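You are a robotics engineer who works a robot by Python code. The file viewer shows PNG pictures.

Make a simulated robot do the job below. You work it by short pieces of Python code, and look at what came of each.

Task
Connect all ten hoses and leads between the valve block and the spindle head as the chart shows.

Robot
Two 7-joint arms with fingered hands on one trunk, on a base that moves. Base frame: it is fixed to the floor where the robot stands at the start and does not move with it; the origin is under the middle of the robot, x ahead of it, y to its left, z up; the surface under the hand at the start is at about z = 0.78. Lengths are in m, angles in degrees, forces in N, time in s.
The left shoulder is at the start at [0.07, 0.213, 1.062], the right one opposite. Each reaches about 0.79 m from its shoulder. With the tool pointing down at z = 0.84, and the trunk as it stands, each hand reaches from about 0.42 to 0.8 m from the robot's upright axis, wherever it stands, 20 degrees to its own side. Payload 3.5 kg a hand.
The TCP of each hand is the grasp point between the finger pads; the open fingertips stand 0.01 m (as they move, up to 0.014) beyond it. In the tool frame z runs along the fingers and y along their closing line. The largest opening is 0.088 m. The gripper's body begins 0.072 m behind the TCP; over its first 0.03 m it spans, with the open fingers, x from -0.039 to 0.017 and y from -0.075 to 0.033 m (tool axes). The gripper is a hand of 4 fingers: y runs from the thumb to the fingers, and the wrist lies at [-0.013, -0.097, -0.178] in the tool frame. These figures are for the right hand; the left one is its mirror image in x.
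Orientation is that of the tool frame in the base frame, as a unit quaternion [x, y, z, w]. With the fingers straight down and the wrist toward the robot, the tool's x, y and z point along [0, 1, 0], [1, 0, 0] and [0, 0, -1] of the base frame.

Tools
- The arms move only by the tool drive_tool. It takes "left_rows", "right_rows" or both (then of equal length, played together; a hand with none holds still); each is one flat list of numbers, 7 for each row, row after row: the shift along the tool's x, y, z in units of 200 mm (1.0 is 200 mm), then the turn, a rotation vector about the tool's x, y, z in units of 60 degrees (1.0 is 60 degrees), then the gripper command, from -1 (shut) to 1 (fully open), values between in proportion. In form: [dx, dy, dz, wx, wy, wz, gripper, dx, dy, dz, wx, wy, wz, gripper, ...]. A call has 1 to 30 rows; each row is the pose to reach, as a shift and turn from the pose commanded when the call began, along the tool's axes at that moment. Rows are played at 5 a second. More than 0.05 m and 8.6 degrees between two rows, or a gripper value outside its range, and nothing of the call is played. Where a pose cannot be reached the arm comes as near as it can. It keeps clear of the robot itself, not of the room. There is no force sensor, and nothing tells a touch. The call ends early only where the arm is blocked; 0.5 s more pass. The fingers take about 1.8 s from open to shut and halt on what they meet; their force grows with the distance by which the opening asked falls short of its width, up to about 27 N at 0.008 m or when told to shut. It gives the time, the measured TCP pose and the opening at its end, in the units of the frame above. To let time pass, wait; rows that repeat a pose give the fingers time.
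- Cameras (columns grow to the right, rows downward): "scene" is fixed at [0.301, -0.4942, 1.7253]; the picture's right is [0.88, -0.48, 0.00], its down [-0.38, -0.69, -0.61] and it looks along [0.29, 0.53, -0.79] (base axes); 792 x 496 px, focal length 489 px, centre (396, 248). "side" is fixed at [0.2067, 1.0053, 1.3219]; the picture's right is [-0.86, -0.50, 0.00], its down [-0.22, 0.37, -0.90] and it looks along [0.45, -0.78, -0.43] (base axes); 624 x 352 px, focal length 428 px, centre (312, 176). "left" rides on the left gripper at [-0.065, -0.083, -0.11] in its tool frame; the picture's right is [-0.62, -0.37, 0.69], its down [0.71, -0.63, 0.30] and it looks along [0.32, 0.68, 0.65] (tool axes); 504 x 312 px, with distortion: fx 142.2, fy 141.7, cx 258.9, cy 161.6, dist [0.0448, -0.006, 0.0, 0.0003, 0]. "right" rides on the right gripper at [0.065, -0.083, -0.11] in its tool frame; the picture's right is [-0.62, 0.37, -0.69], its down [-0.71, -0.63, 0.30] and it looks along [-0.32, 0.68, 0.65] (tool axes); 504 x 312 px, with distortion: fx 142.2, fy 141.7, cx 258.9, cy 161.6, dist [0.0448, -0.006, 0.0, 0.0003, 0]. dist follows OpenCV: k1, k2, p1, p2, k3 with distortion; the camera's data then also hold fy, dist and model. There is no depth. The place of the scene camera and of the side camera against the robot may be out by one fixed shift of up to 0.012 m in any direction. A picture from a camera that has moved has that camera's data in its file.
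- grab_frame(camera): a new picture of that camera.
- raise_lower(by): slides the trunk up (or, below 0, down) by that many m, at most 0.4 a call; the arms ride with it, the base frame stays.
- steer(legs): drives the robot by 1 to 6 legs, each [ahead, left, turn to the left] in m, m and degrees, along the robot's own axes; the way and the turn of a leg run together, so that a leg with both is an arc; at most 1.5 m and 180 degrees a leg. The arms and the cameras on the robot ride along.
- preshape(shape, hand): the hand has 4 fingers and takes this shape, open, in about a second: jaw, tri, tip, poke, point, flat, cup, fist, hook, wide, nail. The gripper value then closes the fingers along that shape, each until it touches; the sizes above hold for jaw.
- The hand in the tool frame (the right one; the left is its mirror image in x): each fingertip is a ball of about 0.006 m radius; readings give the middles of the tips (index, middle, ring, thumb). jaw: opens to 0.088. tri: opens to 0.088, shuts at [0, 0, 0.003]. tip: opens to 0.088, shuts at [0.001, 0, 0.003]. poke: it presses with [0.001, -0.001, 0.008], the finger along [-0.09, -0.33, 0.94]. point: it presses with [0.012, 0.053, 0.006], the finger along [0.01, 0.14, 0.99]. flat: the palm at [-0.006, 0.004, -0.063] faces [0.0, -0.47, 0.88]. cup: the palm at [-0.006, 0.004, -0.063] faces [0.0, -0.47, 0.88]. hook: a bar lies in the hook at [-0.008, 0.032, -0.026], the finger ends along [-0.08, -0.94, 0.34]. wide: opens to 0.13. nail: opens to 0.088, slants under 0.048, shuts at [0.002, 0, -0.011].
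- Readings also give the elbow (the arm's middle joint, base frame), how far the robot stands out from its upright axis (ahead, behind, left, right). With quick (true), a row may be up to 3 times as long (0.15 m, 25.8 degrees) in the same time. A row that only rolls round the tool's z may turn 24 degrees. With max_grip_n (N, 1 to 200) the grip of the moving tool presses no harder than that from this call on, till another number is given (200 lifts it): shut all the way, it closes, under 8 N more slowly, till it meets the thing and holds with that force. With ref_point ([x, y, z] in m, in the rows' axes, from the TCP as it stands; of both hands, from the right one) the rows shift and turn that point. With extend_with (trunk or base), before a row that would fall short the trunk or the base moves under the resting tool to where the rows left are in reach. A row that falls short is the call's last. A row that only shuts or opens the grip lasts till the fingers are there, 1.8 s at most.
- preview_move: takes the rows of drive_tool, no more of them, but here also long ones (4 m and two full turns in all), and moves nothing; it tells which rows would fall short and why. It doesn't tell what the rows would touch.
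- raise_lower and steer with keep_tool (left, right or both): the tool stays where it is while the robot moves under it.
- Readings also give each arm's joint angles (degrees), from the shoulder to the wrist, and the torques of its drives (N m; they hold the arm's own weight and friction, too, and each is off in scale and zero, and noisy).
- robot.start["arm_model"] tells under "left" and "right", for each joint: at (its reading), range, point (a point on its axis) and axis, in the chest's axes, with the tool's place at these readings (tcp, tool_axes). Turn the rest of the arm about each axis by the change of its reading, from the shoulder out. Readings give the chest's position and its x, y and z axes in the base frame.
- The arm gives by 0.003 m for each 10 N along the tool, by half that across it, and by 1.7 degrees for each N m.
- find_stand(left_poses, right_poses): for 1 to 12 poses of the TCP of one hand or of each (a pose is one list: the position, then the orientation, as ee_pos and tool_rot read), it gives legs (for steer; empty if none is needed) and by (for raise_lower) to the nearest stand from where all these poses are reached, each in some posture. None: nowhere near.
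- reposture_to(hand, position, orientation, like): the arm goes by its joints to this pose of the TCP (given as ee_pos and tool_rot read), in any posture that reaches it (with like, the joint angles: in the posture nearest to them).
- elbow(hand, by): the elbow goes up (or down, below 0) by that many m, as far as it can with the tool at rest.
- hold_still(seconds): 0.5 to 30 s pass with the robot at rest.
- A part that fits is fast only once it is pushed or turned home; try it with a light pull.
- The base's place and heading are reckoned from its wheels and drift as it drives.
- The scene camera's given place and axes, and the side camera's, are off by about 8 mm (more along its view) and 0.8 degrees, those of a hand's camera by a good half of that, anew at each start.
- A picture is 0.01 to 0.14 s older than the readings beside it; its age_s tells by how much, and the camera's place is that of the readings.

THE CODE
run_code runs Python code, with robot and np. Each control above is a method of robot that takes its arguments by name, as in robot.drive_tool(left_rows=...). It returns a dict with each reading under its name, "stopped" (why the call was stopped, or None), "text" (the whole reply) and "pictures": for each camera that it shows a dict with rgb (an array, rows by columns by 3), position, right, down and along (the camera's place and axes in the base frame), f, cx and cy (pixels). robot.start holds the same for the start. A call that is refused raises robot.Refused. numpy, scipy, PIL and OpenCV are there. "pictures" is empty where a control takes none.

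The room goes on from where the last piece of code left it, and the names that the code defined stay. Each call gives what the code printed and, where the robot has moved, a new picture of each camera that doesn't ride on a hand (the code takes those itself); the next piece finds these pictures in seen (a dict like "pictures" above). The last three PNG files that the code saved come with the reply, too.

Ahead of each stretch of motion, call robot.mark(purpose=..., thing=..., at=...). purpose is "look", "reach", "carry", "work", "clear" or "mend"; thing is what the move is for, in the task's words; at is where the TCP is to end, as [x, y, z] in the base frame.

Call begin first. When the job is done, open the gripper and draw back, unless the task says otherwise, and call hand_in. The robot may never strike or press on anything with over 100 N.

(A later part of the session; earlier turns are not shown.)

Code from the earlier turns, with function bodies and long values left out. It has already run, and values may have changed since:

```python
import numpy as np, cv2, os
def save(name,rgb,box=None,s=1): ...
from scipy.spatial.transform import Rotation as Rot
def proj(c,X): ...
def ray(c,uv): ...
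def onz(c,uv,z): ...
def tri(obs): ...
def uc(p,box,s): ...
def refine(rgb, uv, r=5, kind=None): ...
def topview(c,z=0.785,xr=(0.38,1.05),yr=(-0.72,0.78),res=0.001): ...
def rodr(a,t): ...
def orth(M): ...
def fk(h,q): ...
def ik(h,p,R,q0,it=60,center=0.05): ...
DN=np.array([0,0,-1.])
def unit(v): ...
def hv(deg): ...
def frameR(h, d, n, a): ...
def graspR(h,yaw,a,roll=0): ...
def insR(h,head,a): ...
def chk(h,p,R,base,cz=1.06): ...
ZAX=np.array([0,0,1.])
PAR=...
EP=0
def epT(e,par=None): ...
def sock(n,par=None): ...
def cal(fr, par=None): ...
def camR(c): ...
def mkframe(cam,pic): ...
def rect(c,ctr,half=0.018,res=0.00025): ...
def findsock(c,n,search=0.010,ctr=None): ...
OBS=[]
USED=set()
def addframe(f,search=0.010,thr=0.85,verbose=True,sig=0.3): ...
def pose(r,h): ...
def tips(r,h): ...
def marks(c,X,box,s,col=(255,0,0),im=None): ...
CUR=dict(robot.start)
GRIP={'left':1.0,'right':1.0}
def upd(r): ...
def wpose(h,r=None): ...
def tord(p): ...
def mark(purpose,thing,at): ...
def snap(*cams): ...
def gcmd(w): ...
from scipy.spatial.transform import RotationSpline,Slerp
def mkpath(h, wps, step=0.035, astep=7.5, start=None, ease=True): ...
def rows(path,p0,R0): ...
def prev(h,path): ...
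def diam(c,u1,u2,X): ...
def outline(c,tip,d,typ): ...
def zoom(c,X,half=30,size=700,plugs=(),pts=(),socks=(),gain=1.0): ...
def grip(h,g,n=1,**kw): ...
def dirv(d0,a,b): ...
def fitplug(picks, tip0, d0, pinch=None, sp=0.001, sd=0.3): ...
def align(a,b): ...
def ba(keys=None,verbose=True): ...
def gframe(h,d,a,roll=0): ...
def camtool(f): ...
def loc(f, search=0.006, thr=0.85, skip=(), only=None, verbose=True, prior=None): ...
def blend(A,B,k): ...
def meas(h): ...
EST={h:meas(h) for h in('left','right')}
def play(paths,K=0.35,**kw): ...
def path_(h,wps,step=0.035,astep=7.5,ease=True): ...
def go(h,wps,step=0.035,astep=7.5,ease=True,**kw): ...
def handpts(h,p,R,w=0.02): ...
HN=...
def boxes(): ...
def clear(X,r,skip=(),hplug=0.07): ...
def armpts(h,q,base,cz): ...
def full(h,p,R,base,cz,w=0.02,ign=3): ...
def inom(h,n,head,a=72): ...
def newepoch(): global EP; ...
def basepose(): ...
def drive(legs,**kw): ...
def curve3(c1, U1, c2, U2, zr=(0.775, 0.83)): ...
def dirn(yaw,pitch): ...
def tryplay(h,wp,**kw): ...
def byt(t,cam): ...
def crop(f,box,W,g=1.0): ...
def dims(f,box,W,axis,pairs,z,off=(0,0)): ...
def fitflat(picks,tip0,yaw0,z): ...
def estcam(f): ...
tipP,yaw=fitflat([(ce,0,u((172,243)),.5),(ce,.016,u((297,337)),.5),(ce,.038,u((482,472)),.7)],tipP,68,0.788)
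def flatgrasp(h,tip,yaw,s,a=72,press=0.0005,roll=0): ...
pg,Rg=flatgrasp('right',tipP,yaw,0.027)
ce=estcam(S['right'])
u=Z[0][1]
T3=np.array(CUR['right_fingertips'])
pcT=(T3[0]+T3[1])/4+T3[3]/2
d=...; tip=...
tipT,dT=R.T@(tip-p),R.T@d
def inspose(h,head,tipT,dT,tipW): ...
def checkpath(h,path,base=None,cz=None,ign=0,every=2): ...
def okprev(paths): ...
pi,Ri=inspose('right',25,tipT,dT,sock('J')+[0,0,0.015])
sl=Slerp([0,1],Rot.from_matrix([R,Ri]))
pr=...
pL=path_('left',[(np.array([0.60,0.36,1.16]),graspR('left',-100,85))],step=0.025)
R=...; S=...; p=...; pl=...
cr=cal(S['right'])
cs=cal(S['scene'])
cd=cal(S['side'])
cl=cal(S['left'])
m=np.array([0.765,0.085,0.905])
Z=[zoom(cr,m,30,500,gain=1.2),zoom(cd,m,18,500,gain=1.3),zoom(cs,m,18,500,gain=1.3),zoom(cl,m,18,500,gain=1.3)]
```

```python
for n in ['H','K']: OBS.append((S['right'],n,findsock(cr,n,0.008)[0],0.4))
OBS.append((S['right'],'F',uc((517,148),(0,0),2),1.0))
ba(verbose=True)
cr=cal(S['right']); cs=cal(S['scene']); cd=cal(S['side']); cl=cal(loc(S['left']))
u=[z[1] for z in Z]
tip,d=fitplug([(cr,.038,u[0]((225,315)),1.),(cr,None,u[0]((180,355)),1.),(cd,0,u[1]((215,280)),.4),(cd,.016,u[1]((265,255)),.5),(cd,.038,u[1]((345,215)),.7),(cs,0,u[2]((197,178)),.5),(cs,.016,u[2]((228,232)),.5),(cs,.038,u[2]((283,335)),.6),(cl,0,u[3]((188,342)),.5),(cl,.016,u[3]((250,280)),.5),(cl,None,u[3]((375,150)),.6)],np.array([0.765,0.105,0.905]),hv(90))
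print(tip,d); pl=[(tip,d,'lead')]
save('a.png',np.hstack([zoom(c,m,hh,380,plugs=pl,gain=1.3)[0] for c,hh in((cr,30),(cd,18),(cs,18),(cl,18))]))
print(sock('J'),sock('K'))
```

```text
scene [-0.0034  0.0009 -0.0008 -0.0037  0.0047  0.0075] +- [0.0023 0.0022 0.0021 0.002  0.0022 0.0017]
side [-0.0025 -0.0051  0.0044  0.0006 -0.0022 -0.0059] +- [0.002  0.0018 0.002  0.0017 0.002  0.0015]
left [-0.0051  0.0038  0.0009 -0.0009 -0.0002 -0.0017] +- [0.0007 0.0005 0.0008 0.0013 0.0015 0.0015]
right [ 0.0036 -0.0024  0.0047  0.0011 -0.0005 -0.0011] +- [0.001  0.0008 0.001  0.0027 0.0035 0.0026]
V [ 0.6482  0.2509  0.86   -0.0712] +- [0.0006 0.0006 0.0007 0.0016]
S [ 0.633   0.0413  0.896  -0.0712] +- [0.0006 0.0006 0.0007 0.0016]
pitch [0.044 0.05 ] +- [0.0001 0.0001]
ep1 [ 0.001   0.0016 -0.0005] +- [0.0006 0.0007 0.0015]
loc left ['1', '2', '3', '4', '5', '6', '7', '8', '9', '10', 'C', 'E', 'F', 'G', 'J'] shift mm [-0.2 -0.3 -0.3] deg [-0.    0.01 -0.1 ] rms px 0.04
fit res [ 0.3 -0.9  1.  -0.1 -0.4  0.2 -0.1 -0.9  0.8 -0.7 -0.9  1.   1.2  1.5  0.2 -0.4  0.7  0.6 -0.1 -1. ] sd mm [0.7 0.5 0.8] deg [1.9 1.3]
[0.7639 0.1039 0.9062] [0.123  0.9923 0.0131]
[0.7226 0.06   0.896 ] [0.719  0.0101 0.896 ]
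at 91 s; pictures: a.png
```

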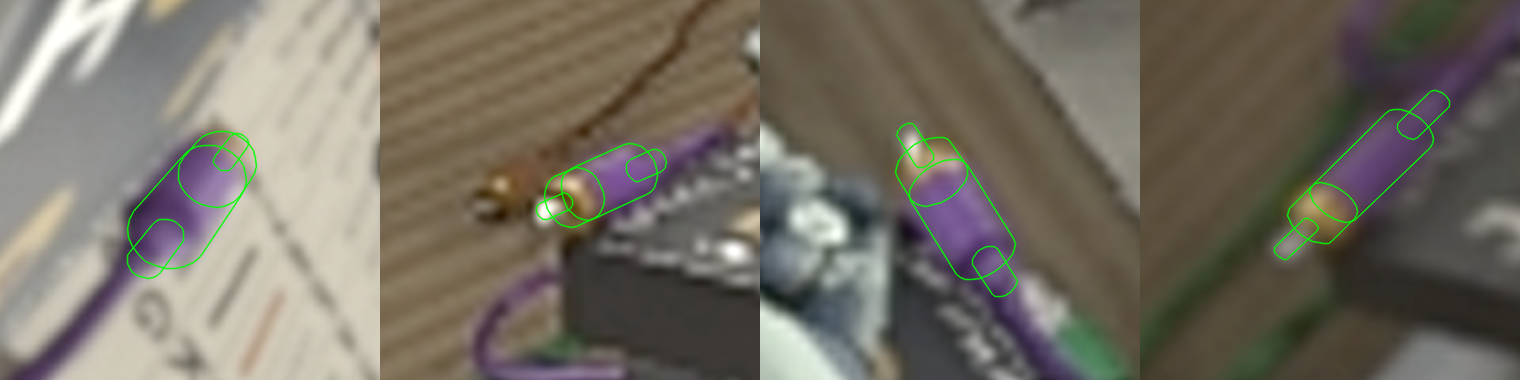

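```python
tipP,dP=tip.copy(),unit([0.123,0.992,0.0])
Rg=gframe('right',dP,62); pin=tipP-0.026*dP+[0,0,-0.002]; pg=pin-Rg@np.array([0,0,0.003])
mark('mend','purple lead, dropped plug',pg)
r=upd(robot.preshape(shape='tip',hand='right')); GRIP['right']=1.0
p,R=EST['right']; sl=Slerp([0,1],Rot.from_matrix([R,Rg]))
pr=path_('right',[(p+[0.015,0,0.02],sl(0.45).as_matrix(),gcmd(0.055)),(pg+[0,0,0.035],Rg,gcmd(0.03)),(pg+[0,0,0.022],)])
checkpath('right',pr)
if okprev({'right':pr}):
    play({'right':pr}); S=snap(); addframe(S['right'],0.006,sig=0.2); ba(verbose=False)
    g=loc(S['right']); cr=cal(g); cs=cal(S['scene']); cd=cal(S['side']); cl=cal(loc(S['left']))
    p,R=camtool(g); print(p,EST['right'][0]); T3=p+np.array(CUR['right_fingertips'])[[0,3]]@R.T; pl=[(tipP,dP,'lead')]
    Z=[zoom(c,pin+[0,0,0.008],hh,500,plugs=pl,pts=T3,gain=1.3) for c,hh in((cr,35),(cd,20),(cs,22),(cl,22))]
    save('a.png',np.vstack([np.hstack([Z[0][0],Z[1][0]]),np.hstack([Z[2][0],Z[3][0]])]))
```

```text
right rows 21 min margin 23 ikerr 0.000 closest 0.018 ('cam', 'spindle', 4)
right at [0.7608 0.0765 0.9298] err mm [ 0.3 -0.1  0.9] deg [ 0.1 -0.  -0.3] open 0.0307 q [132   8  26  87   8  -5  15] t 97.5
right [('8', [-1.4, 2.1]), ('9', [-1.0, 2.3]), ('10', [-1.2, 2.0]), ('J', [-1.4, 1.2]), ('K', [-1.6, 1.0])]
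loc right ['8', '9', '10', 'J', 'K'] shift mm [ 0.6 -0.4 -0.4] deg [-0.04 -0.01  0.01] rms px 0.04
loc left ['1', '2', '3', '4', '5', '6', '7', '8', '9', '10', 'C', 'E', 'F', 'G', 'H', 'J', 'K'] shift mm [-0.2 -0.1 -0.6] deg [ 0.02  0.02 -0.1 ] rms px 0.05
[0.761  0.0766 0.9295] [0.7606 0.0766 0.9292]
at 98 s; pictures: scene, side, a.png
```

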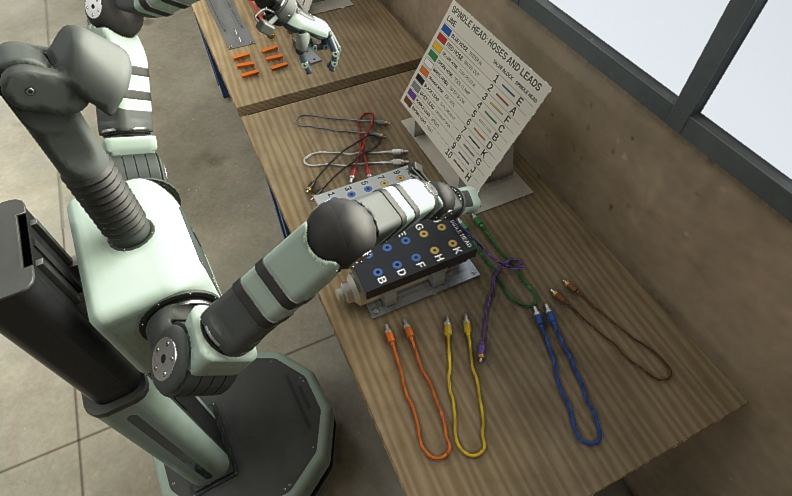

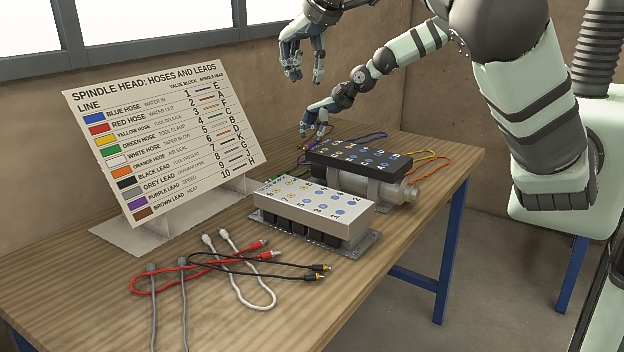

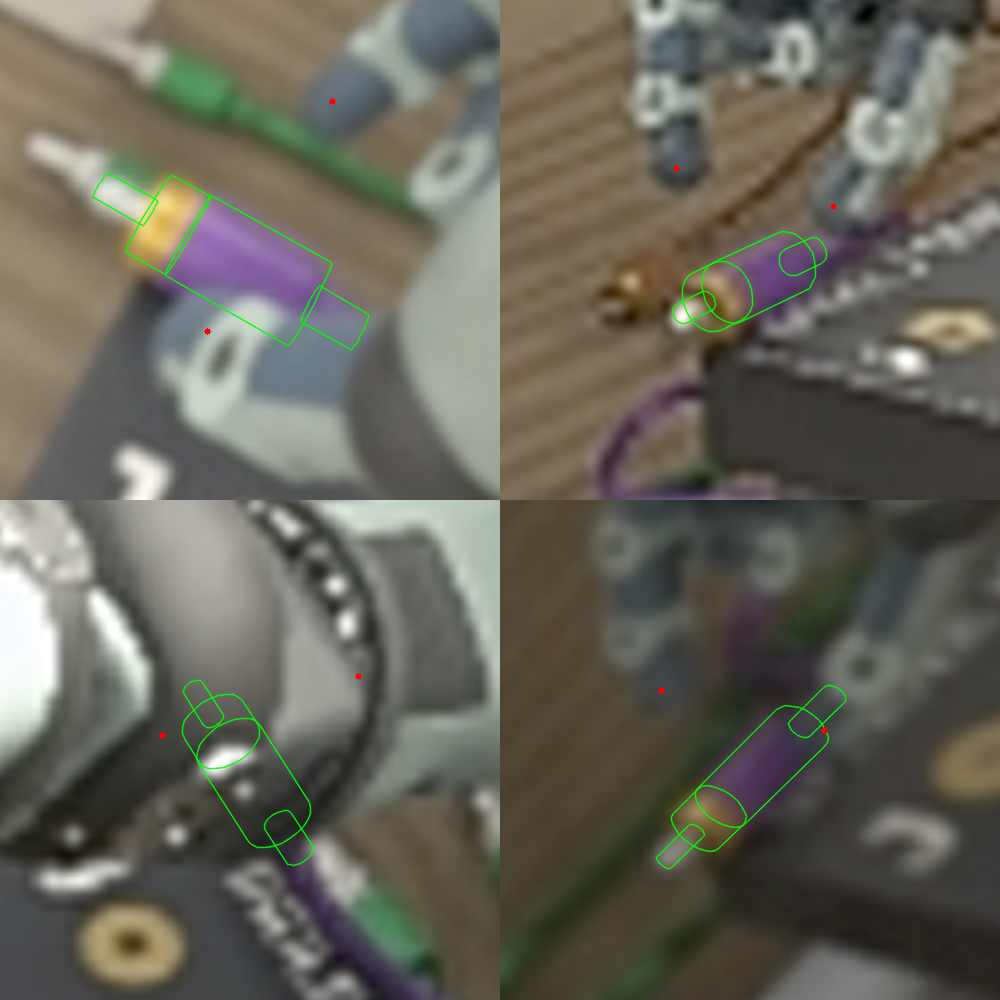

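```python
u=[z[1] for z in Z]
tip,d=fitplug([(cr,0,u[0]((100,190)),.7),(cr,.016,u[0]((183,245)),.5),(cr,None,u[0]((290,302)),.6),(cd,0,u[1]((180,315)),.4),(cd,.016,u[1]((228,292)),.5),(cd,None,u[1]((330,248)),.7),(cl,0,u[3]((165,365)),.5),(cl,.016,u[3]((222,308)),.5)],tipP,dP)
print(tip,d)
tipP=tip; dP=unit(d*[1,1,0]); pin=tipP-0.026*d; print(pin); pin[2]=0.9008; Rg=gframe('right',dP,62); pg=pin-Rg@np.array([0,0,0.003])
EST['right']=blend(EST['right'],(p,R),0.7)
go('right',[(pg,Rg)],step=0.012,K=0); print(CUR['right_fingertips'],CUR['right_joint torques'])
g=loc(snap('right')['right']); print('true',camtool(g)[0],'cmd',pg)
grip('right',-1,max_grip_n=5); print(CUR['right_fingertips'])
S=snap(); g=loc(S['right']); cr=cal(g); cd=cal(S['side']); cl=cal(loc(S['left'],verbose=False))
p,R=camtool(g); print(p); T3=p+np.array(CUR['right_fingertips'])[[0,3]]@R.T; pl=[(tipP,d,'lead')]
Z=[zoom(c,pin+[0,0,0.008],hh,500,plugs=pl,pts=T3,gain=1.3) for c,hh in((cr,35),(cd,16),(cl,20))]
save('a.png',np.hstack([z[0] for z in Z]))
```

```text
fit res [-0.4 -0.1  0.4 -1.1 -0.4  0.4  0.4  0.5  0.4 -0.   0.3 -0.2  0.5  0.1] sd mm [0.7 0.4 1. ] deg [3.3 2.8]
[0.7634 0.1039 0.9054] [ 0.1582  0.9872 -0.0217]
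[0.7593 0.0782 0.906 ]
right at [0.7596 0.075  0.9053] err mm [ 0.6 -1.9  1.9] deg [0.1 0.1 0.2] open 0.0311 q [130   7  25  88   9  -1  16] t 98.8
[[0.0003, 0.0209, 0.0034], [-0.0067, -0.0033, -0.039], [-0.0209, -0.006, -0.0456], [0.0012, -0.0219, 0.0033]] [10.81, 0.47, 2.94, -2.9, -0.18, -0.12, -0.12]
loc right ['10', 'J', 'K'] shift mm [-1.4 -0.1  1.1] deg [-0.04  0.05  0.14] rms px 0.19
true [0.7594 0.0762 0.9058] cmd [0.7591 0.0768 0.9034]
right open 0.0092 tips [[0.0016, 0.0084, 0.0033], [0.0016, -0.0142, 0.0035]] t 100.7
[[0.0016, 0.0084, 0.0033], [-0.0078, -0.0031, -0.044], [-0.0207, -0.0061, -0.0496], [0.0016, -0.0142, 0.0035]]
loc right ['10', 'J', 'K'] shift mm [-0.1  0.2  0.3] deg [-0.03  0.02  0.17] rms px 0.07
[0.7588 0.0773 0.9058]
at 101 s; pictures: scene, side, a.png
```

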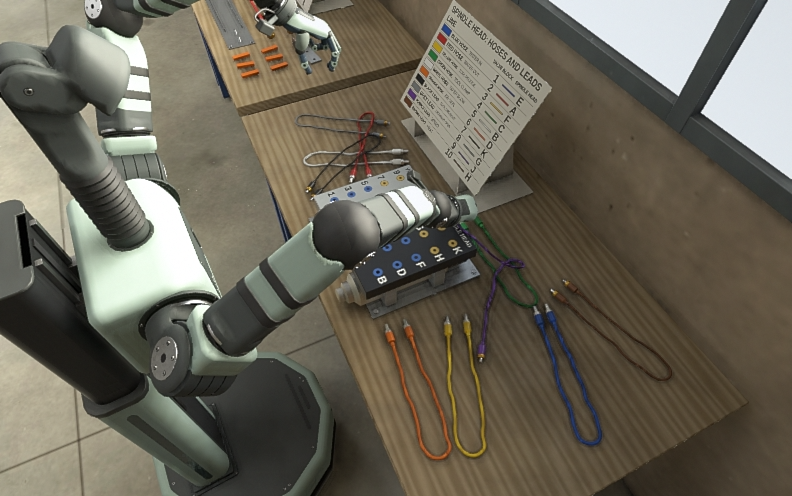

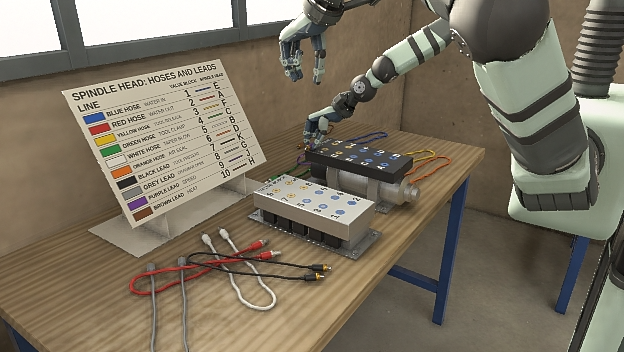

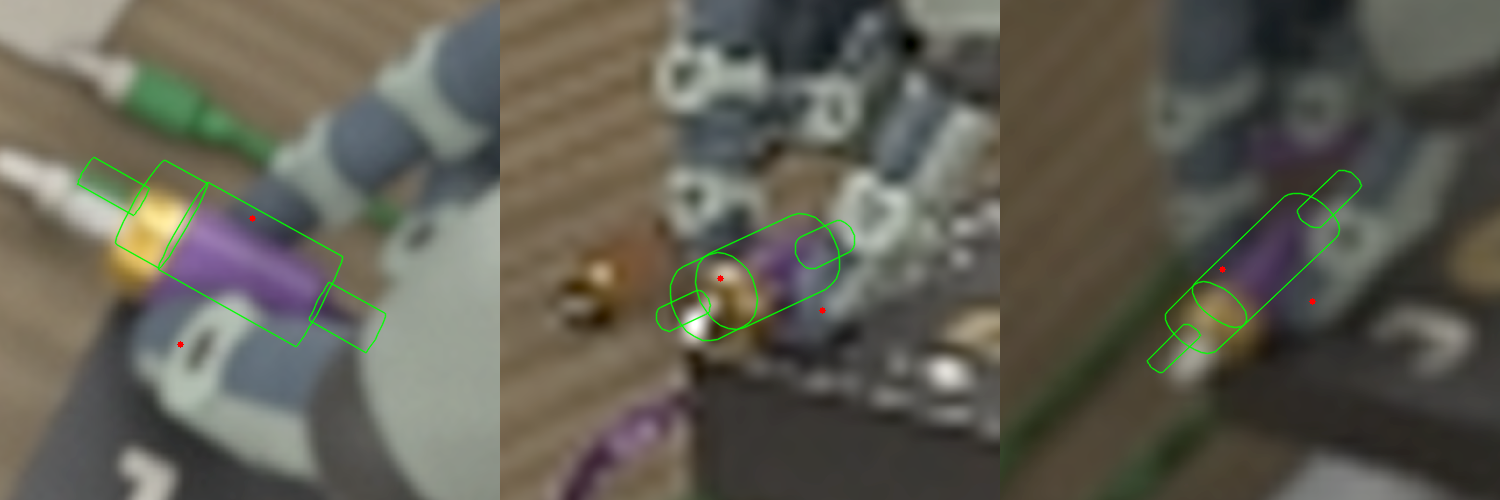

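```python
dT=unit([0.883,-0.03,0.469]); tipT=np.array([0.0016,-0.002,0.002])+0.027*dT
def inspose(h,head,tipT,dT,tipW):
    R=insR(h,head,62); R=R@align(dT,R.T@DN); return tipW-R@tipT,R
pi,Ri=inspose('right',25,tipT,dT,sock('J')+[0,0,0.013]); p,R=EST['right']; sl=Slerp([0,1],Rot.from_matrix([R,Ri]))
mark('carry','purple lead, first plug',pi)
pr=path_('right',[(p+[0,0,0.02],),(np.array([0.735,0.065,0.95]),sl(0.6).as_matrix()),(pi,Ri)],step=0.025,astep=8)
checkpath('right',pr[2:])
if okprev({'right':pr}):
    play({'right':pr}); print(CUR['right_fingertips'])
    S=snap(); save('b.png',S['right']['rgb'],None,2)
    g=loc(S['right'],thr=0.8); cr=cal(g); p,R=camtool(g); pl=[(p+R@tipT,R@dT,'lead')]; m=pl[0][0]+[0,0,0.005]
    cd=cal(S['side']); cl=cal(loc(S['left'],verbose=False))
    Z=[zoom(c,m,hh,500,plugs=pl,socks=['J'],gain=1.2) for c,hh in((cr,35),(cd,16),(cl,20))]
    save('a.png',np.hstack([z[0] for z in Z]))
```

```text
right rows 18 min margin 32 ikerr 0.000 closest 0.023 ('mid', 'spindle', 0)
right at [0.7203 0.0608 0.9387] err mm [-0.3 -0.9 -0.1] deg [-0.1 -0.1  0.3] open 0.0072 q [ 127    8   -5   90  -64   -2 -122] t 105.2
[[0.0016, 0.0066, 0.0028], [-0.0067, -0.0027, -0.0447], [-0.0205, -0.0049, -0.0512], [0.0017, -0.0099, 0.0026]]
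loc right ['E', 'G', 'H', 'J', 'K'] shift mm [-0.8 -0.8 -0.1] deg [ 0.03 -0.03  0.01] rms px 0.09
at 106 s; pictures: scene, side, b.png, a.png
```

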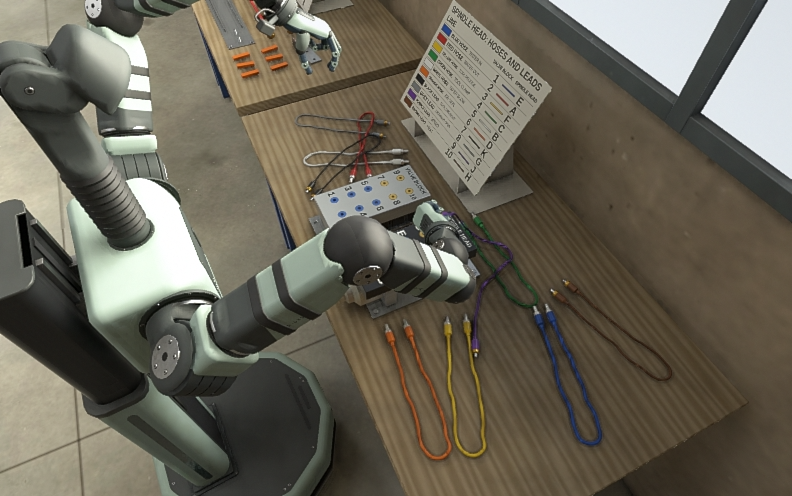

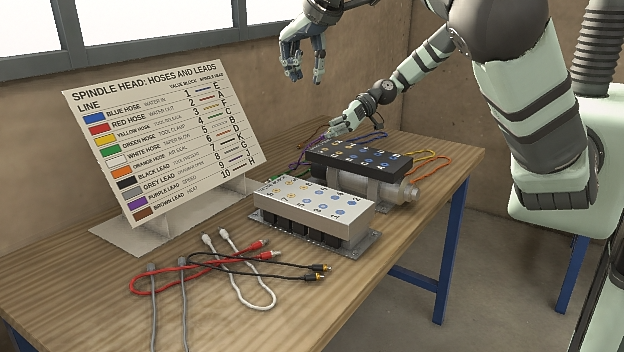

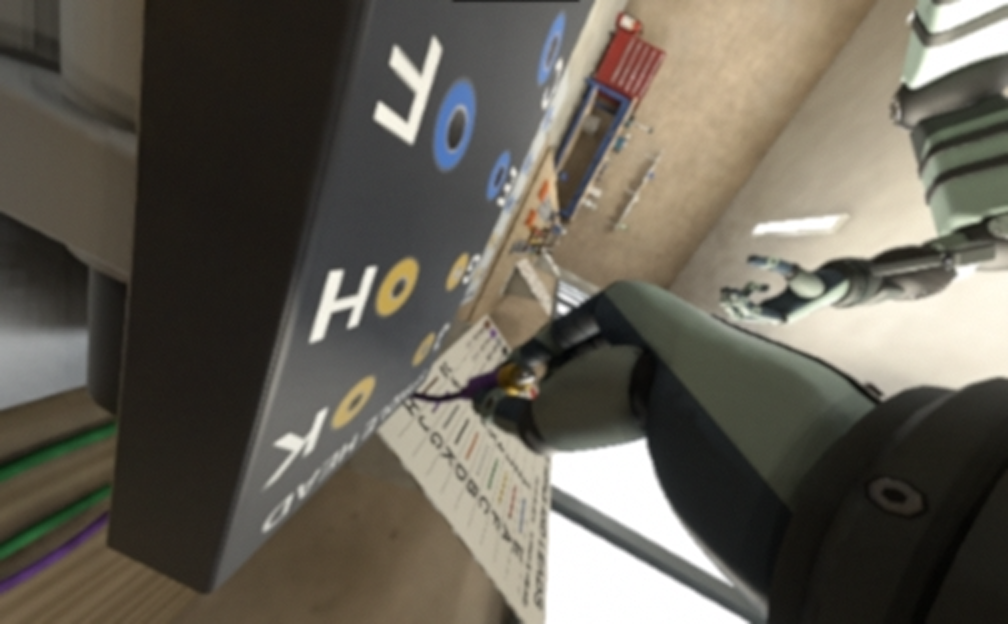

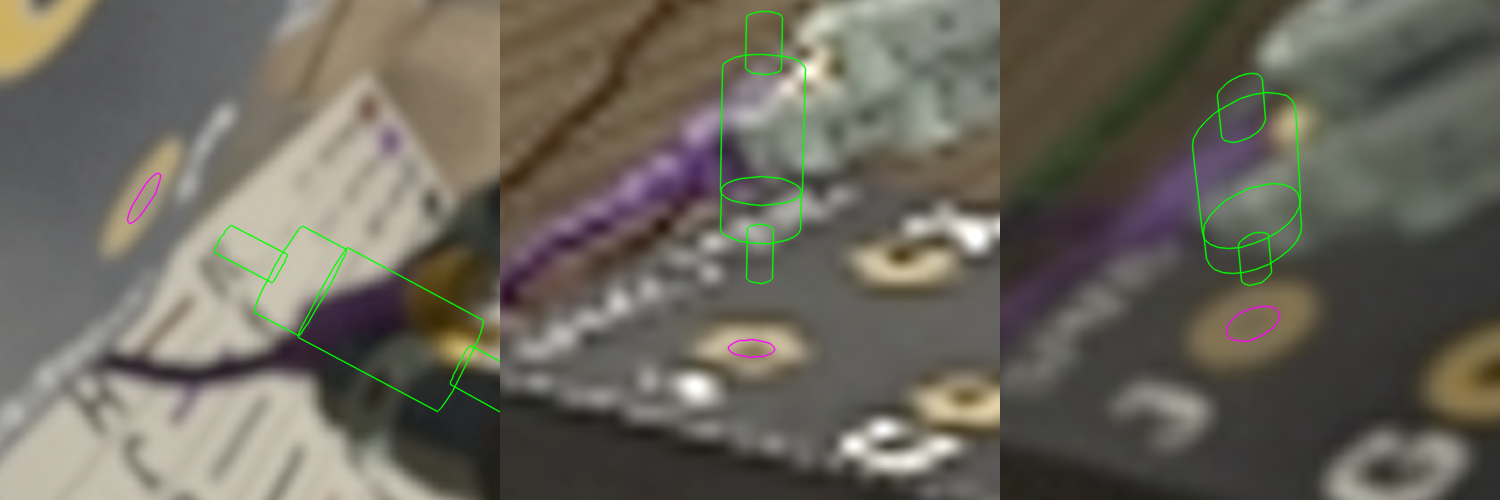

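```python
Rd=graspR('right',70,62); pd=np.array([0.745,-0.215,0.80]); p,R=EST['right']; sl=Slerp([0,1],Rot.from_matrix([R,Rd]))
mark('mend','purple lead, lay it back',pd)
pr=path_('right',[(p+[0.005,-0.04,0.015],sl(0.25).as_matrix()),(np.array([0.75,-0.14,0.90]),sl(0.8).as_matrix()),(pd+[0,0,0.02],Rd)],step=0.028)
checkpath('right',pr)
if okprev({'right':pr}):
    play({'right':pr}); print(CUR['right_fingertips'])
    S=snap(); save('b.png',S['right']['rgb'],None,2); save('a.png',S['scene']['rgb'],(430,270,660,496),4)
```

```text
right rows 22 min margin 27 ikerr 0.000 closest 0.026 ('mid', 'table', 21)
right at [ 0.745  -0.2155  0.8184] err mm [-0.  -0.5 -1.6] deg [ 0.3 -0.1 -0.1] open 0.0 q [124  34   1  84 -12  -2  -1] t 112.2
[[0.0019, 0.0019, 0.0034], [-0.0071, -0.0027, -0.0481], [-0.0207, -0.0037, -0.0547], [0.0009, -0.005, 0.0016]]
at 112 s; pictures: scene, side, b.png, a.png
```

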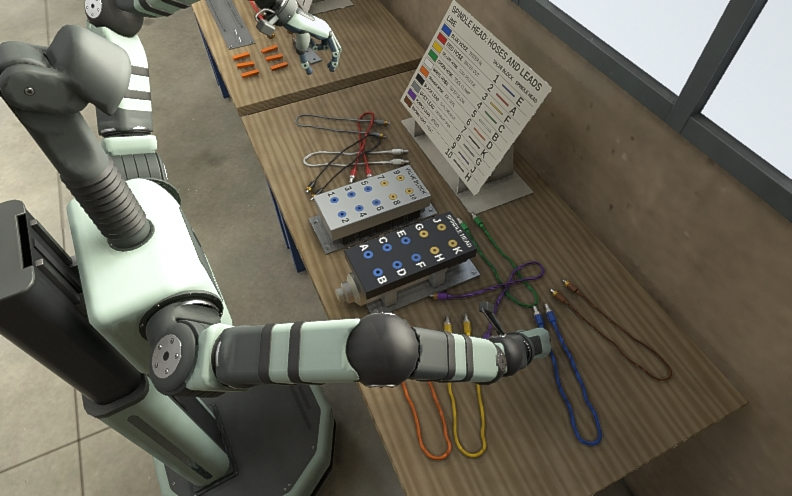

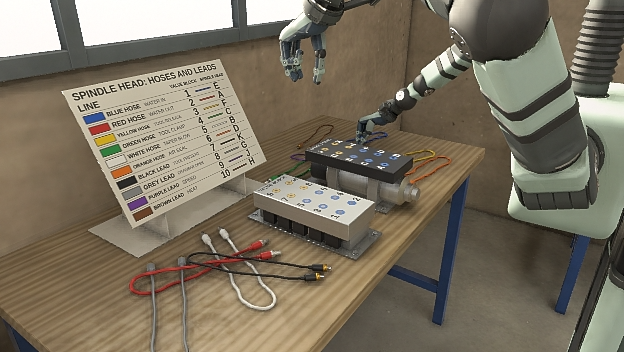

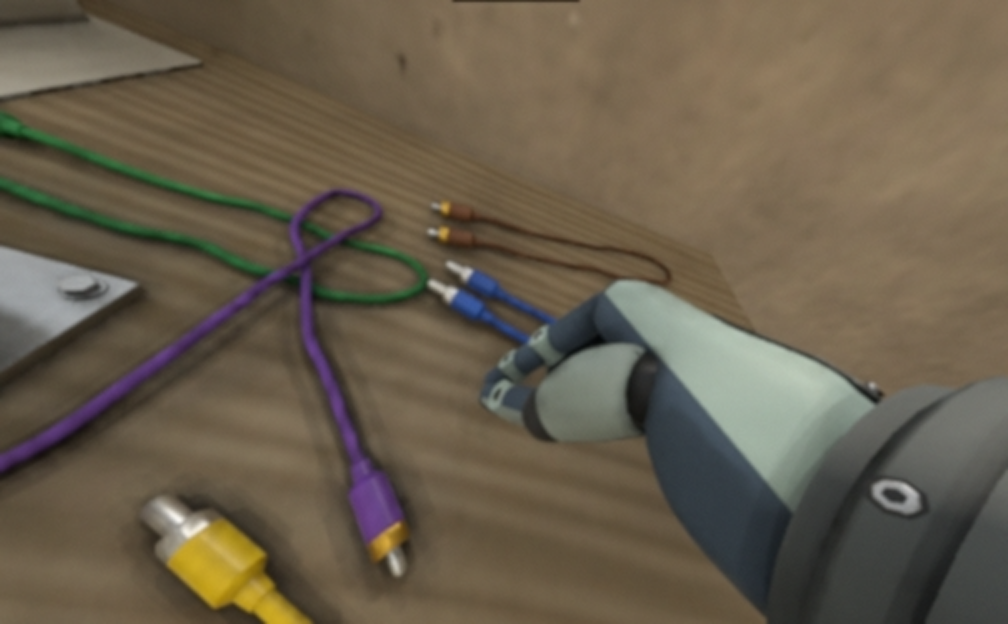

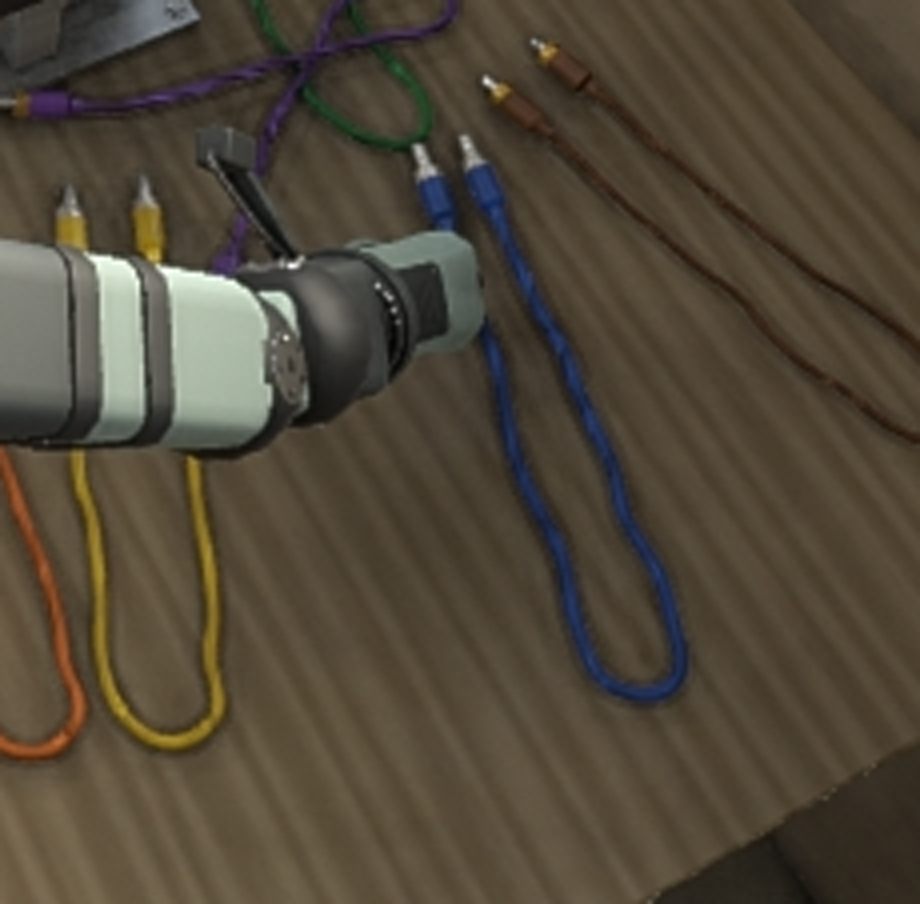

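```python
cr=estcam(S['right']); cs=cal(S['scene'])
save('a.png',np.vstack([topview(cr,0.787,(0.60,0.80),(-0.28,0.02),0.0003),topview(cs,0.787,(0.58,0.78),(-0.28,0.02),0.0003)]))
tip2,yaw2=fitflat([(cr,0,uc((399,574),(0,0),2),.5),(cr,.016,uc((385,530),(0,0),2),.5),(cr,.038,uc((368,480),(0,0),2),.7)],np.array([0.66,-0.2]),-145,0.788)
base,cz=basepose()
for b in [base,(base[0]+0.08,base[1]-0.08,0),(base[0]+0.05,base[1]-0.15,0)]:
    for h in('right','left'):
        q,e,m,c=full(h,*flatgrasp(h,tip2,yaw2,0.027,88),b,cz); print(np.round(b,2),h,np.degrees(q).round(),round(e,3),round(m),c)
```

```text
flat [   0.6729   -0.1904 -142.3753] [ 0.  -0.3  0.   0.7 -0.  -0.6]
[ 0.12  0.13 -0.08] right [  89.   19.   22.   19.   -0. -101. -139.] 0.013 14 (np.float64(0.011759588529895807), 'th1', 'table')
[ 0.12  0.13 -0.08] left [ 85. -23.   6.  12.  -0. -39. -13.] 0.243 0 (np.float64(0.011759588529895807), 'th1', 'table')
[0.2  0.05 0.  ] right [ 110.   17.    1.   65.  -45.  -70. -102.] 0.0 39 (np.float64(0.011759588529895807), 'th1', 'table')
[0.2  0.05 0.  ] left [ 94. -15.  74.  62.  42.   4. -62.] 0.0 8 (np.float64(0.011759588529895807), 'th1', 'table')
[ 0.17 -0.02  0.  ] right [104.  11.  12.  54. -42. -73. -94.] 0.0 34 (np.float64(0.011759588529895807), 'th1', 'table')
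[ 0.17 -0.02  0.  ] left [ 99.  -4.  66.  72.  35.   0. -59.] 0.0 19 (np.float64(0.011759588529895807), 'th1', 'table')
at 112 s; pictures: a.png
```

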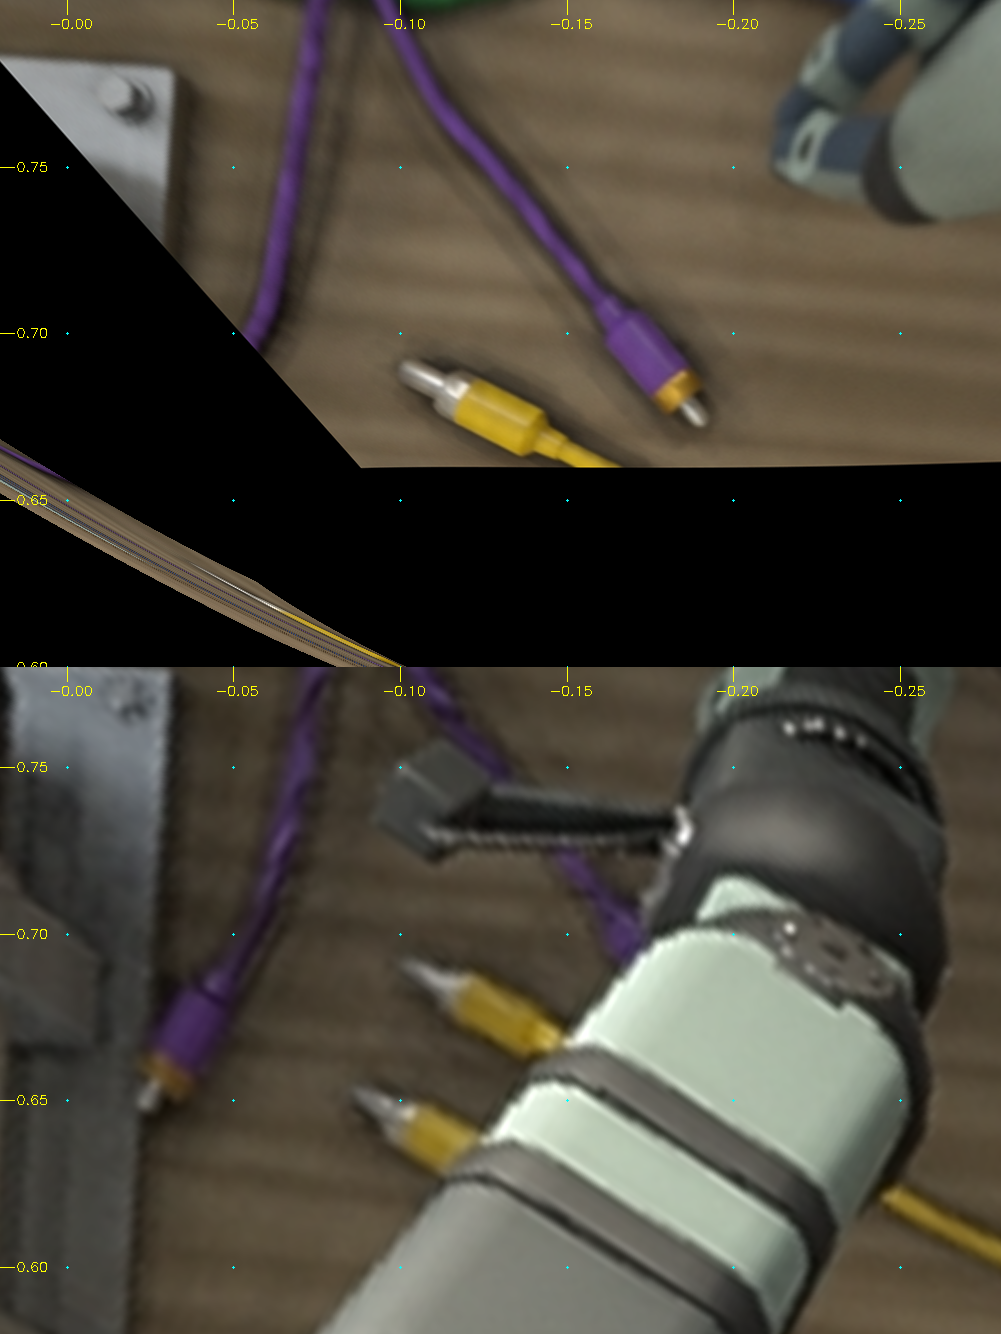

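```python
def inom(h,n,head,a=72,hgt=0.018):
    R=insR(h,head,a); return sock(n)+[0,0,hgt]-R@np.array([0,0,0.003]),R
def rep(h,pR,b,cz_):
    q,e,m=chk(h,*pR,b,cz_); X,r=handpts(h,*pR); X2,r2=armpts(h,q,b,cz_)
    c=[x for x in clear(np.vstack([X,X2]),np.r_[r,r2]) if x[1] not in HN[:11] or x[2] in USED][0]
    return '%s %.3f %s/%s'%('m%d'%m if e<0.002 else 'X',c[0],c[1],c[2])
for b in [(0.12,0.125,0),(0.16,0.09,0),(0.18,0.05,0),(0.15,0.05,0)]:
    print(b,'grasp',rep('right',flatgrasp('right',tip2,yaw2,0.027,88),b,cz))
    for h,n,hs in [('right','J',(20,35,50)),('right','9',(5,12,20)),('left','9',(-5,-20,-40)),('left','K',(-18,-28))]:
        print('    ',h,n,[(hd,rep(h,inom(h,n,hd,85),b,cz)) for hd in hs])
```

```text
(0.12, 0.125, 0) grasp X 0.034 th2/table
     right J [(20, 'm9 0.005 th3/spindle'), (35, 'm14 0.005 th3/spindle'), (50, 'm22 0.005 th3/spindle')]
     right 9 [(5, 'm14 -0.002 j5/spindle'), (12, 'm15 -0.007 j5/spindle'), (20, 'm17 -0.024 wrist/spindle')]
     left 9 [(-5, 'm4 0.006 th3/valve'), (-20, 'm9 0.006 palm1/valve'), (-40, 'm19 0.017 palm1/valve')]
     left K [(-18, 'm21 0.005 th3/spindle'), (-28, 'm20 0.005 th3/spindle')]
(0.16, 0.09, 0) grasp m27 0.034 th2/table
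     right J [(20, 'm1 0.005 th3/spindle'), (35, 'm7 0.005 th3/spindle'), (50, 'm14 0.005 th3/spindle')]
     right 9 [(5, 'm11 -0.001 j5/spindle'), (12, 'm13 -0.007 j5/spindle'), (20, 'm15 -0.024 wrist/spindle')]
     left 9 [(-5, 'X 0.006 th3/valve'), (-20, 'm2 0.006 palm1/valve'), (-40, 'm14 0.017 palm1/valve')]
     left K [(-18, 'm10 0.005 th3/spindle'), (-28, 'm9 0.005 th3/spindle')]
(0.18, 0.05, 0) grasp m38 0.034 th2/table
     right J [(20, 'm0 0.005 th3/spindle'), (35, 'm4 0.005 th3/spindle'), (50, 'm11 0.005 th3/spindle')]
     right 9 [(5, 'm7 -0.001 j5/spindle'), (12, 'm9 -0.007 j5/spindle'), (20, 'm11 -0.024 wrist/spindle')]
     left 9 [(-5, 'X 0.006 th3/valve'), (-20, 'm0 0.006 palm1/valve'), (-40, 'm13 0.017 palm1/valve')]
     left K [(-18, 'm0 0.005 th3/spindle'), (-28, 'm2 0.005 th3/spindle')]
(0.15, 0.05, 0) grasp m28 0.034 th2/table
     right J [(20, 'm6 0.005 th3/spindle'), (35, 'm10 0.005 th3/spindle'), (50, 'm16 0.005 th3/spindle')]
     right 9 [(5, 'm8 -0.003 j5/spindle'), (12, 'm9 -0.008 j5/spindle'), (20, 'm11 -0.024 wrist/spindle')]
     left 9 [(-5, 'm0 0.006 th3/valve'), (-20, 'm6 0.006 palm1/valve'), (-40, 'm19 0.017 palm1/valve')]
     left K [(-18, 'm7 0.005 th3/spindle'), (-28, 'm8 0.005 th3/spindle')]
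at 112 s; pictures: none, as the robot has not moved
```

```python
for b in [(0.155,0.085,0),(0.13,0.04,0)]:
  for z_ in (0.96,1.01,1.064):
    print(b,z_,'grasp',rep('right',flatgrasp('right',tip2,yaw2,0.027,90),b,z_))
    for h,n,a,hs in [('right','J',88,(20,35,50,65)),('left','9',65,(-5,-20,-40))]:
        print('    ',h,n,[(hd,rep(h,inom(h,n,hd,a),b,z_)) for hd in hs])
b=(0.155,0.085,0)
for yw,pt in [(180,0),(180,30),(150,0),(120,0),(150,-30),(90,0),(180,-45),(90,45)]:
    q,e,m=chk('right',np.array([0.66,0.12,1.48]),gframe('right',dirn(yw,pt),90),b,1.064); print(yw,pt,np.degrees(q).round(),round(e,3),round(m))
for hd in (20,45,70):
  for a in (90,120,150,180):
    q,e,m=chk('right',np.array([0.66,0.12,1.48]),insR('right',hd,a),b,1.064); print('ins',hd,a,np.degrees(q).round(),round(e,3),round(m))
```

```text
(0.155, 0.085, 0) 0.96 grasp m21 0.034 th2/table
     right J [(20, 'm11 0.001 palm1/spindle'), (35, 'm14 0.001 palm1/spindle'), (50, 'm20 0.001 palm1/spindle'), (65, 'm26 0.001 palm1/spindle')]
     left 9 [(-5, 'm22 0.024 th2/valve'), (-20, 'm22 0.026 th2/valve'), (-40, 'm33 0.027 th2/valve')]
(0.155, 0.085, 0) 1.01 grasp m25 0.034 th2/table
     right J [(20, 'm4 0.001 palm1/spindle'), (35, 'm9 0.001 palm1/spindle'), (50, 'm16 0.001 palm1/spindle'), (65, 'm24 0.001 palm1/spindle')]
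     left 9 [(-5, 'm21 0.024 th2/valve'), (-20, 'm22 0.026 th2/valve'), (-40, 'm30 0.027 th2/valve')]
(0.155, 0.085, 0) 1.064 grasp m28 0.034 th2/table
     right J [(20, 'X 0.001 palm1/spindle'), (35, 'm4 0.001 palm1/spindle'), (50, 'm13 0.001 palm1/spindle'), (65, 'm23 0.001 palm1/spindle')]
     left 9 [(-5, 'm20 0.024 th2/valve'), (-20, 'm21 0.026 th2/valve'), (-40, 'm27 0.027 th2/valve')]
(0.13, 0.04, 0) 0.96 grasp m19 0.034 th2/table
     right J [(20, 'm19 0.001 palm1/spindle'), (35, 'm20 0.001 palm1/spindle'), (50, 'm25 0.001 palm1/spindle'), (65, 'm27 0.001 palm1/spindle')]
     left 9 [(-5, 'm24 0.024 th2/valve'), (-20, 'm28 0.026 th2/valve'), (-40, 'm33 0.027 th2/valve')]
(0.13, 0.04, 0) 1.01 grasp m22 0.034 th2/table
     right J [(20, 'm12 0.001 palm1/spindle'), (35, 'm15 0.001 palm1/spindle'), (50, 'm21 0.001 palm1/spindle'), (65, 'm26 0.001 palm1/spindle')]
     left 9 [(-5, 'm24 0.024 th2/valve'), (-20, 'm28 0.026 th2/valve'), (-40, 'm30 0.027 th2/valve')]
(0.13, 0.04, 0) 1.064 grasp m25 0.034 th2/table
     right J [(20, 'm7 0.001 palm1/spindle'), (35, 'm11 0.001 palm1/spindle'), (50, 'm18 0.001 palm1/spindle'), (65, 'm25 0.001 palm1/spindle')]
     left 9 [(-5, 'm24 0.024 th2/valve'), (-20, 'm26 0.026 th2/valve'), (-40, 'm28 0.027 th2/valve')]
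180 0 [151.   1.  60.  25.  -0. -98. -44.] 0.144 17
180 30 [ 138.   -5.   77.    7.    0. -115.  -18.] 0.171 0
150 0 [ 149.  -12.   46.    2.   -0. -104.  -23.] 0.124 0
120 0 [ 152.  -16.   29.    2.    0. -102.   -1.] 0.112 0
150 -30 [163. -13.  29.  24.  -0. -83. -41.] 0.085 7
90 0 [ 153.  -21.   10.    2.    0. -105.   21.] 0.116 0
180 -45 [160.  -5.  43.  26.  -0. -76. -71.] 0.052 10
90 45 [151.  -8.  38.   7.   0. -86.  46.] 0.041 5
ins 20 90 [ 163.   16.   53.   63.   -6.  -31. -110.] 0.0 7
ins 20 120 [ 150.   28.   68.   84.  -11.    2. -146.] 0.0 20
ins 20 150 [158. -23. -46.  91. -54.  97. -80.] 0.242 0
ins 20 180 [110. -23. -87.  18.  80.  36.  15.] 0.02 0
ins 45 90 [ 141.   10.   69.   32.  -31.  -60. -104.] 0.0 29
ins 45 120 [ 142.   19.   54.   60.  -51.  -19. -123.] 0.0 28
ins 45 150 [145. -23. -19.  58.  58. 102.  21.] 0.078 0
ins 45 180 [  93.  -10. -147.   32.   63.  -63.   69.] 0.272 0
ins 70 90 [ 132.   -3.  101.    2.   -0.  -95. -137.] 0.037 0
ins 70 120 [ 118.    3.  114.   24.  -23.  -73. -142.] 0.0 22
ins 70 150 [ 107.   -5.  129.   27.  -39.  -68. -158.] 0.0 14
ins 70 180 [  82.  -12. -147.   42.   48.  -84.   95.] 0.385 0
at 112 s; pictures: none, as the robot has not moved
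```

```python
pg,Rg=flatgrasp('right',tip2,yaw2,0.027,90)
mark('reach','purple lead, free plug',pg)
r=upd(robot.preshape(shape='tri',hand='right')); GRIP['right']=1.0
pr=path_('right',[(np.array([0.72,-0.18,0.87]),graspR('right',115,80),gcmd(0.06)),(np.array([0.68,-0.11,0.885]),graspR('right',205,90),gcmd(0.03))],astep=8.3)
checkpath('right',pr)
if okprev({'right':pr}):
    play({'right':pr})
    drive([[0.01,-0.085,0]])
    S=snap(); addframe(S['left'],0.015,sig=0.15); addframe(S['right'],0.015,sig=0.15); ba(verbose=False); print(PAR['ep%d'%EP])
    for h in EST: EST[h]=meas(h)
    save('a.png',S['right']['rgb'],None,2)
```

```text
right rows 19 min margin 27 ikerr 0.000 closest 0.030 ('mid', 'table', 0)
right at [ 0.6789 -0.1106  0.8839] err mm [-1.1 -0.6 -1.1] deg [-0.2 -0.1 -0.1] open 0.0305 q [108  25  21  43 -48 -88 -79] t 118.2
[0.1285, 0.0387, 0.0] [0.1325, 0.0404, 1.0629] 119.9
left [('1', [0.4, 0.5]), ('2', [0.3, 0.4]), ('3', [0.6, 0.5]), ('4', [0.5, 0.2]), ('5', [0.8, 0.3]), ('6', [0.6, 0.2]), ('7', [1.2, 0.3]), ('8', [0.9, 0.1]), ('9', [0.9, 0.1]), ('10', [0.7, 0.0]), ('A', [0.1, -0.0]), ('C', [0.3, -0.1]), ('D', [0.1, -0.2]), ('E', [0.6, -0.2]), ('F', [0.5, -0.3]), ('G', [0.8, -0.2]), ('H', [0.7, -0.6]), ('J', [1.0, -0.3]), ('K', [0.9, -0.7])]
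right []
[0.0012 0.0009 0.0003]
at 120 s; pictures: scene, side, a.png
```

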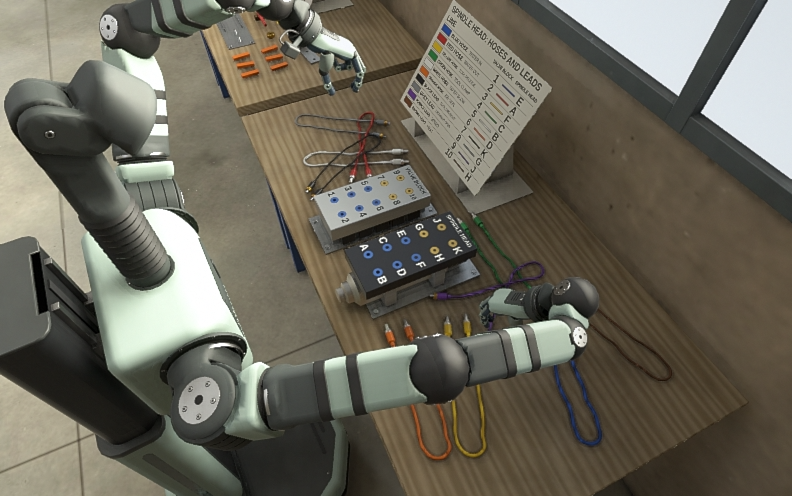

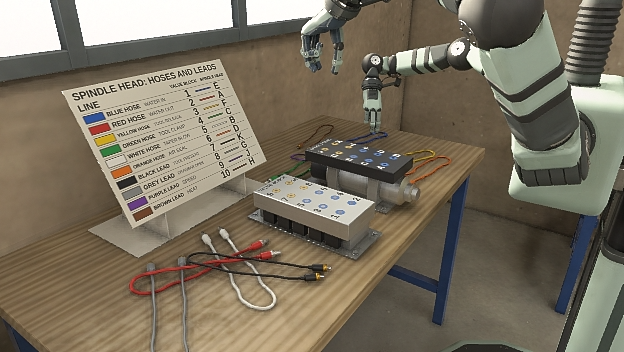

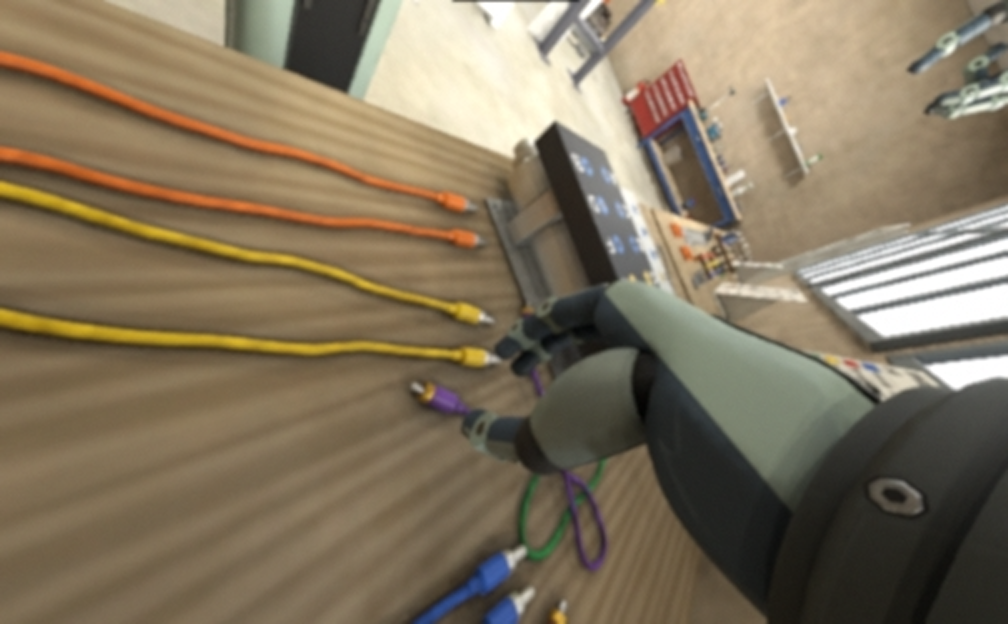

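```python
c1=cal(byt(112.2,'right')); c2=estcam(S['right']); pl=[(tip2,hv(yaw2),'lead')]
Z=[zoom(c2,tip2-0.02*hv(yaw2),22,600,plugs=pl),zoom(c1,tip2-0.02*hv(yaw2),40,600,plugs=pl)]
pg,Rg=flatgrasp('right',tip2,yaw2,0.027,90)
go('right',[(pg+[0,0,0.035],Rg,gcmd(0.028))])
S=snap('right'); c3=estcam(S['right']); Z.append(zoom(c3,tip2-0.02*hv(yaw2),28,600,plugs=pl))
save('a.png',np.hstack([z[0] for z in Z]))
```

```text
right at [ 0.6935 -0.174   0.825 ] err mm [-0.8 -0.1  0.5] deg [0.2 0.  0.1] open 0.0283 q [ 95  18  27  30 -42 -96 -94] t 121.9
at 122 s; pictures: scene, side, a.png
```

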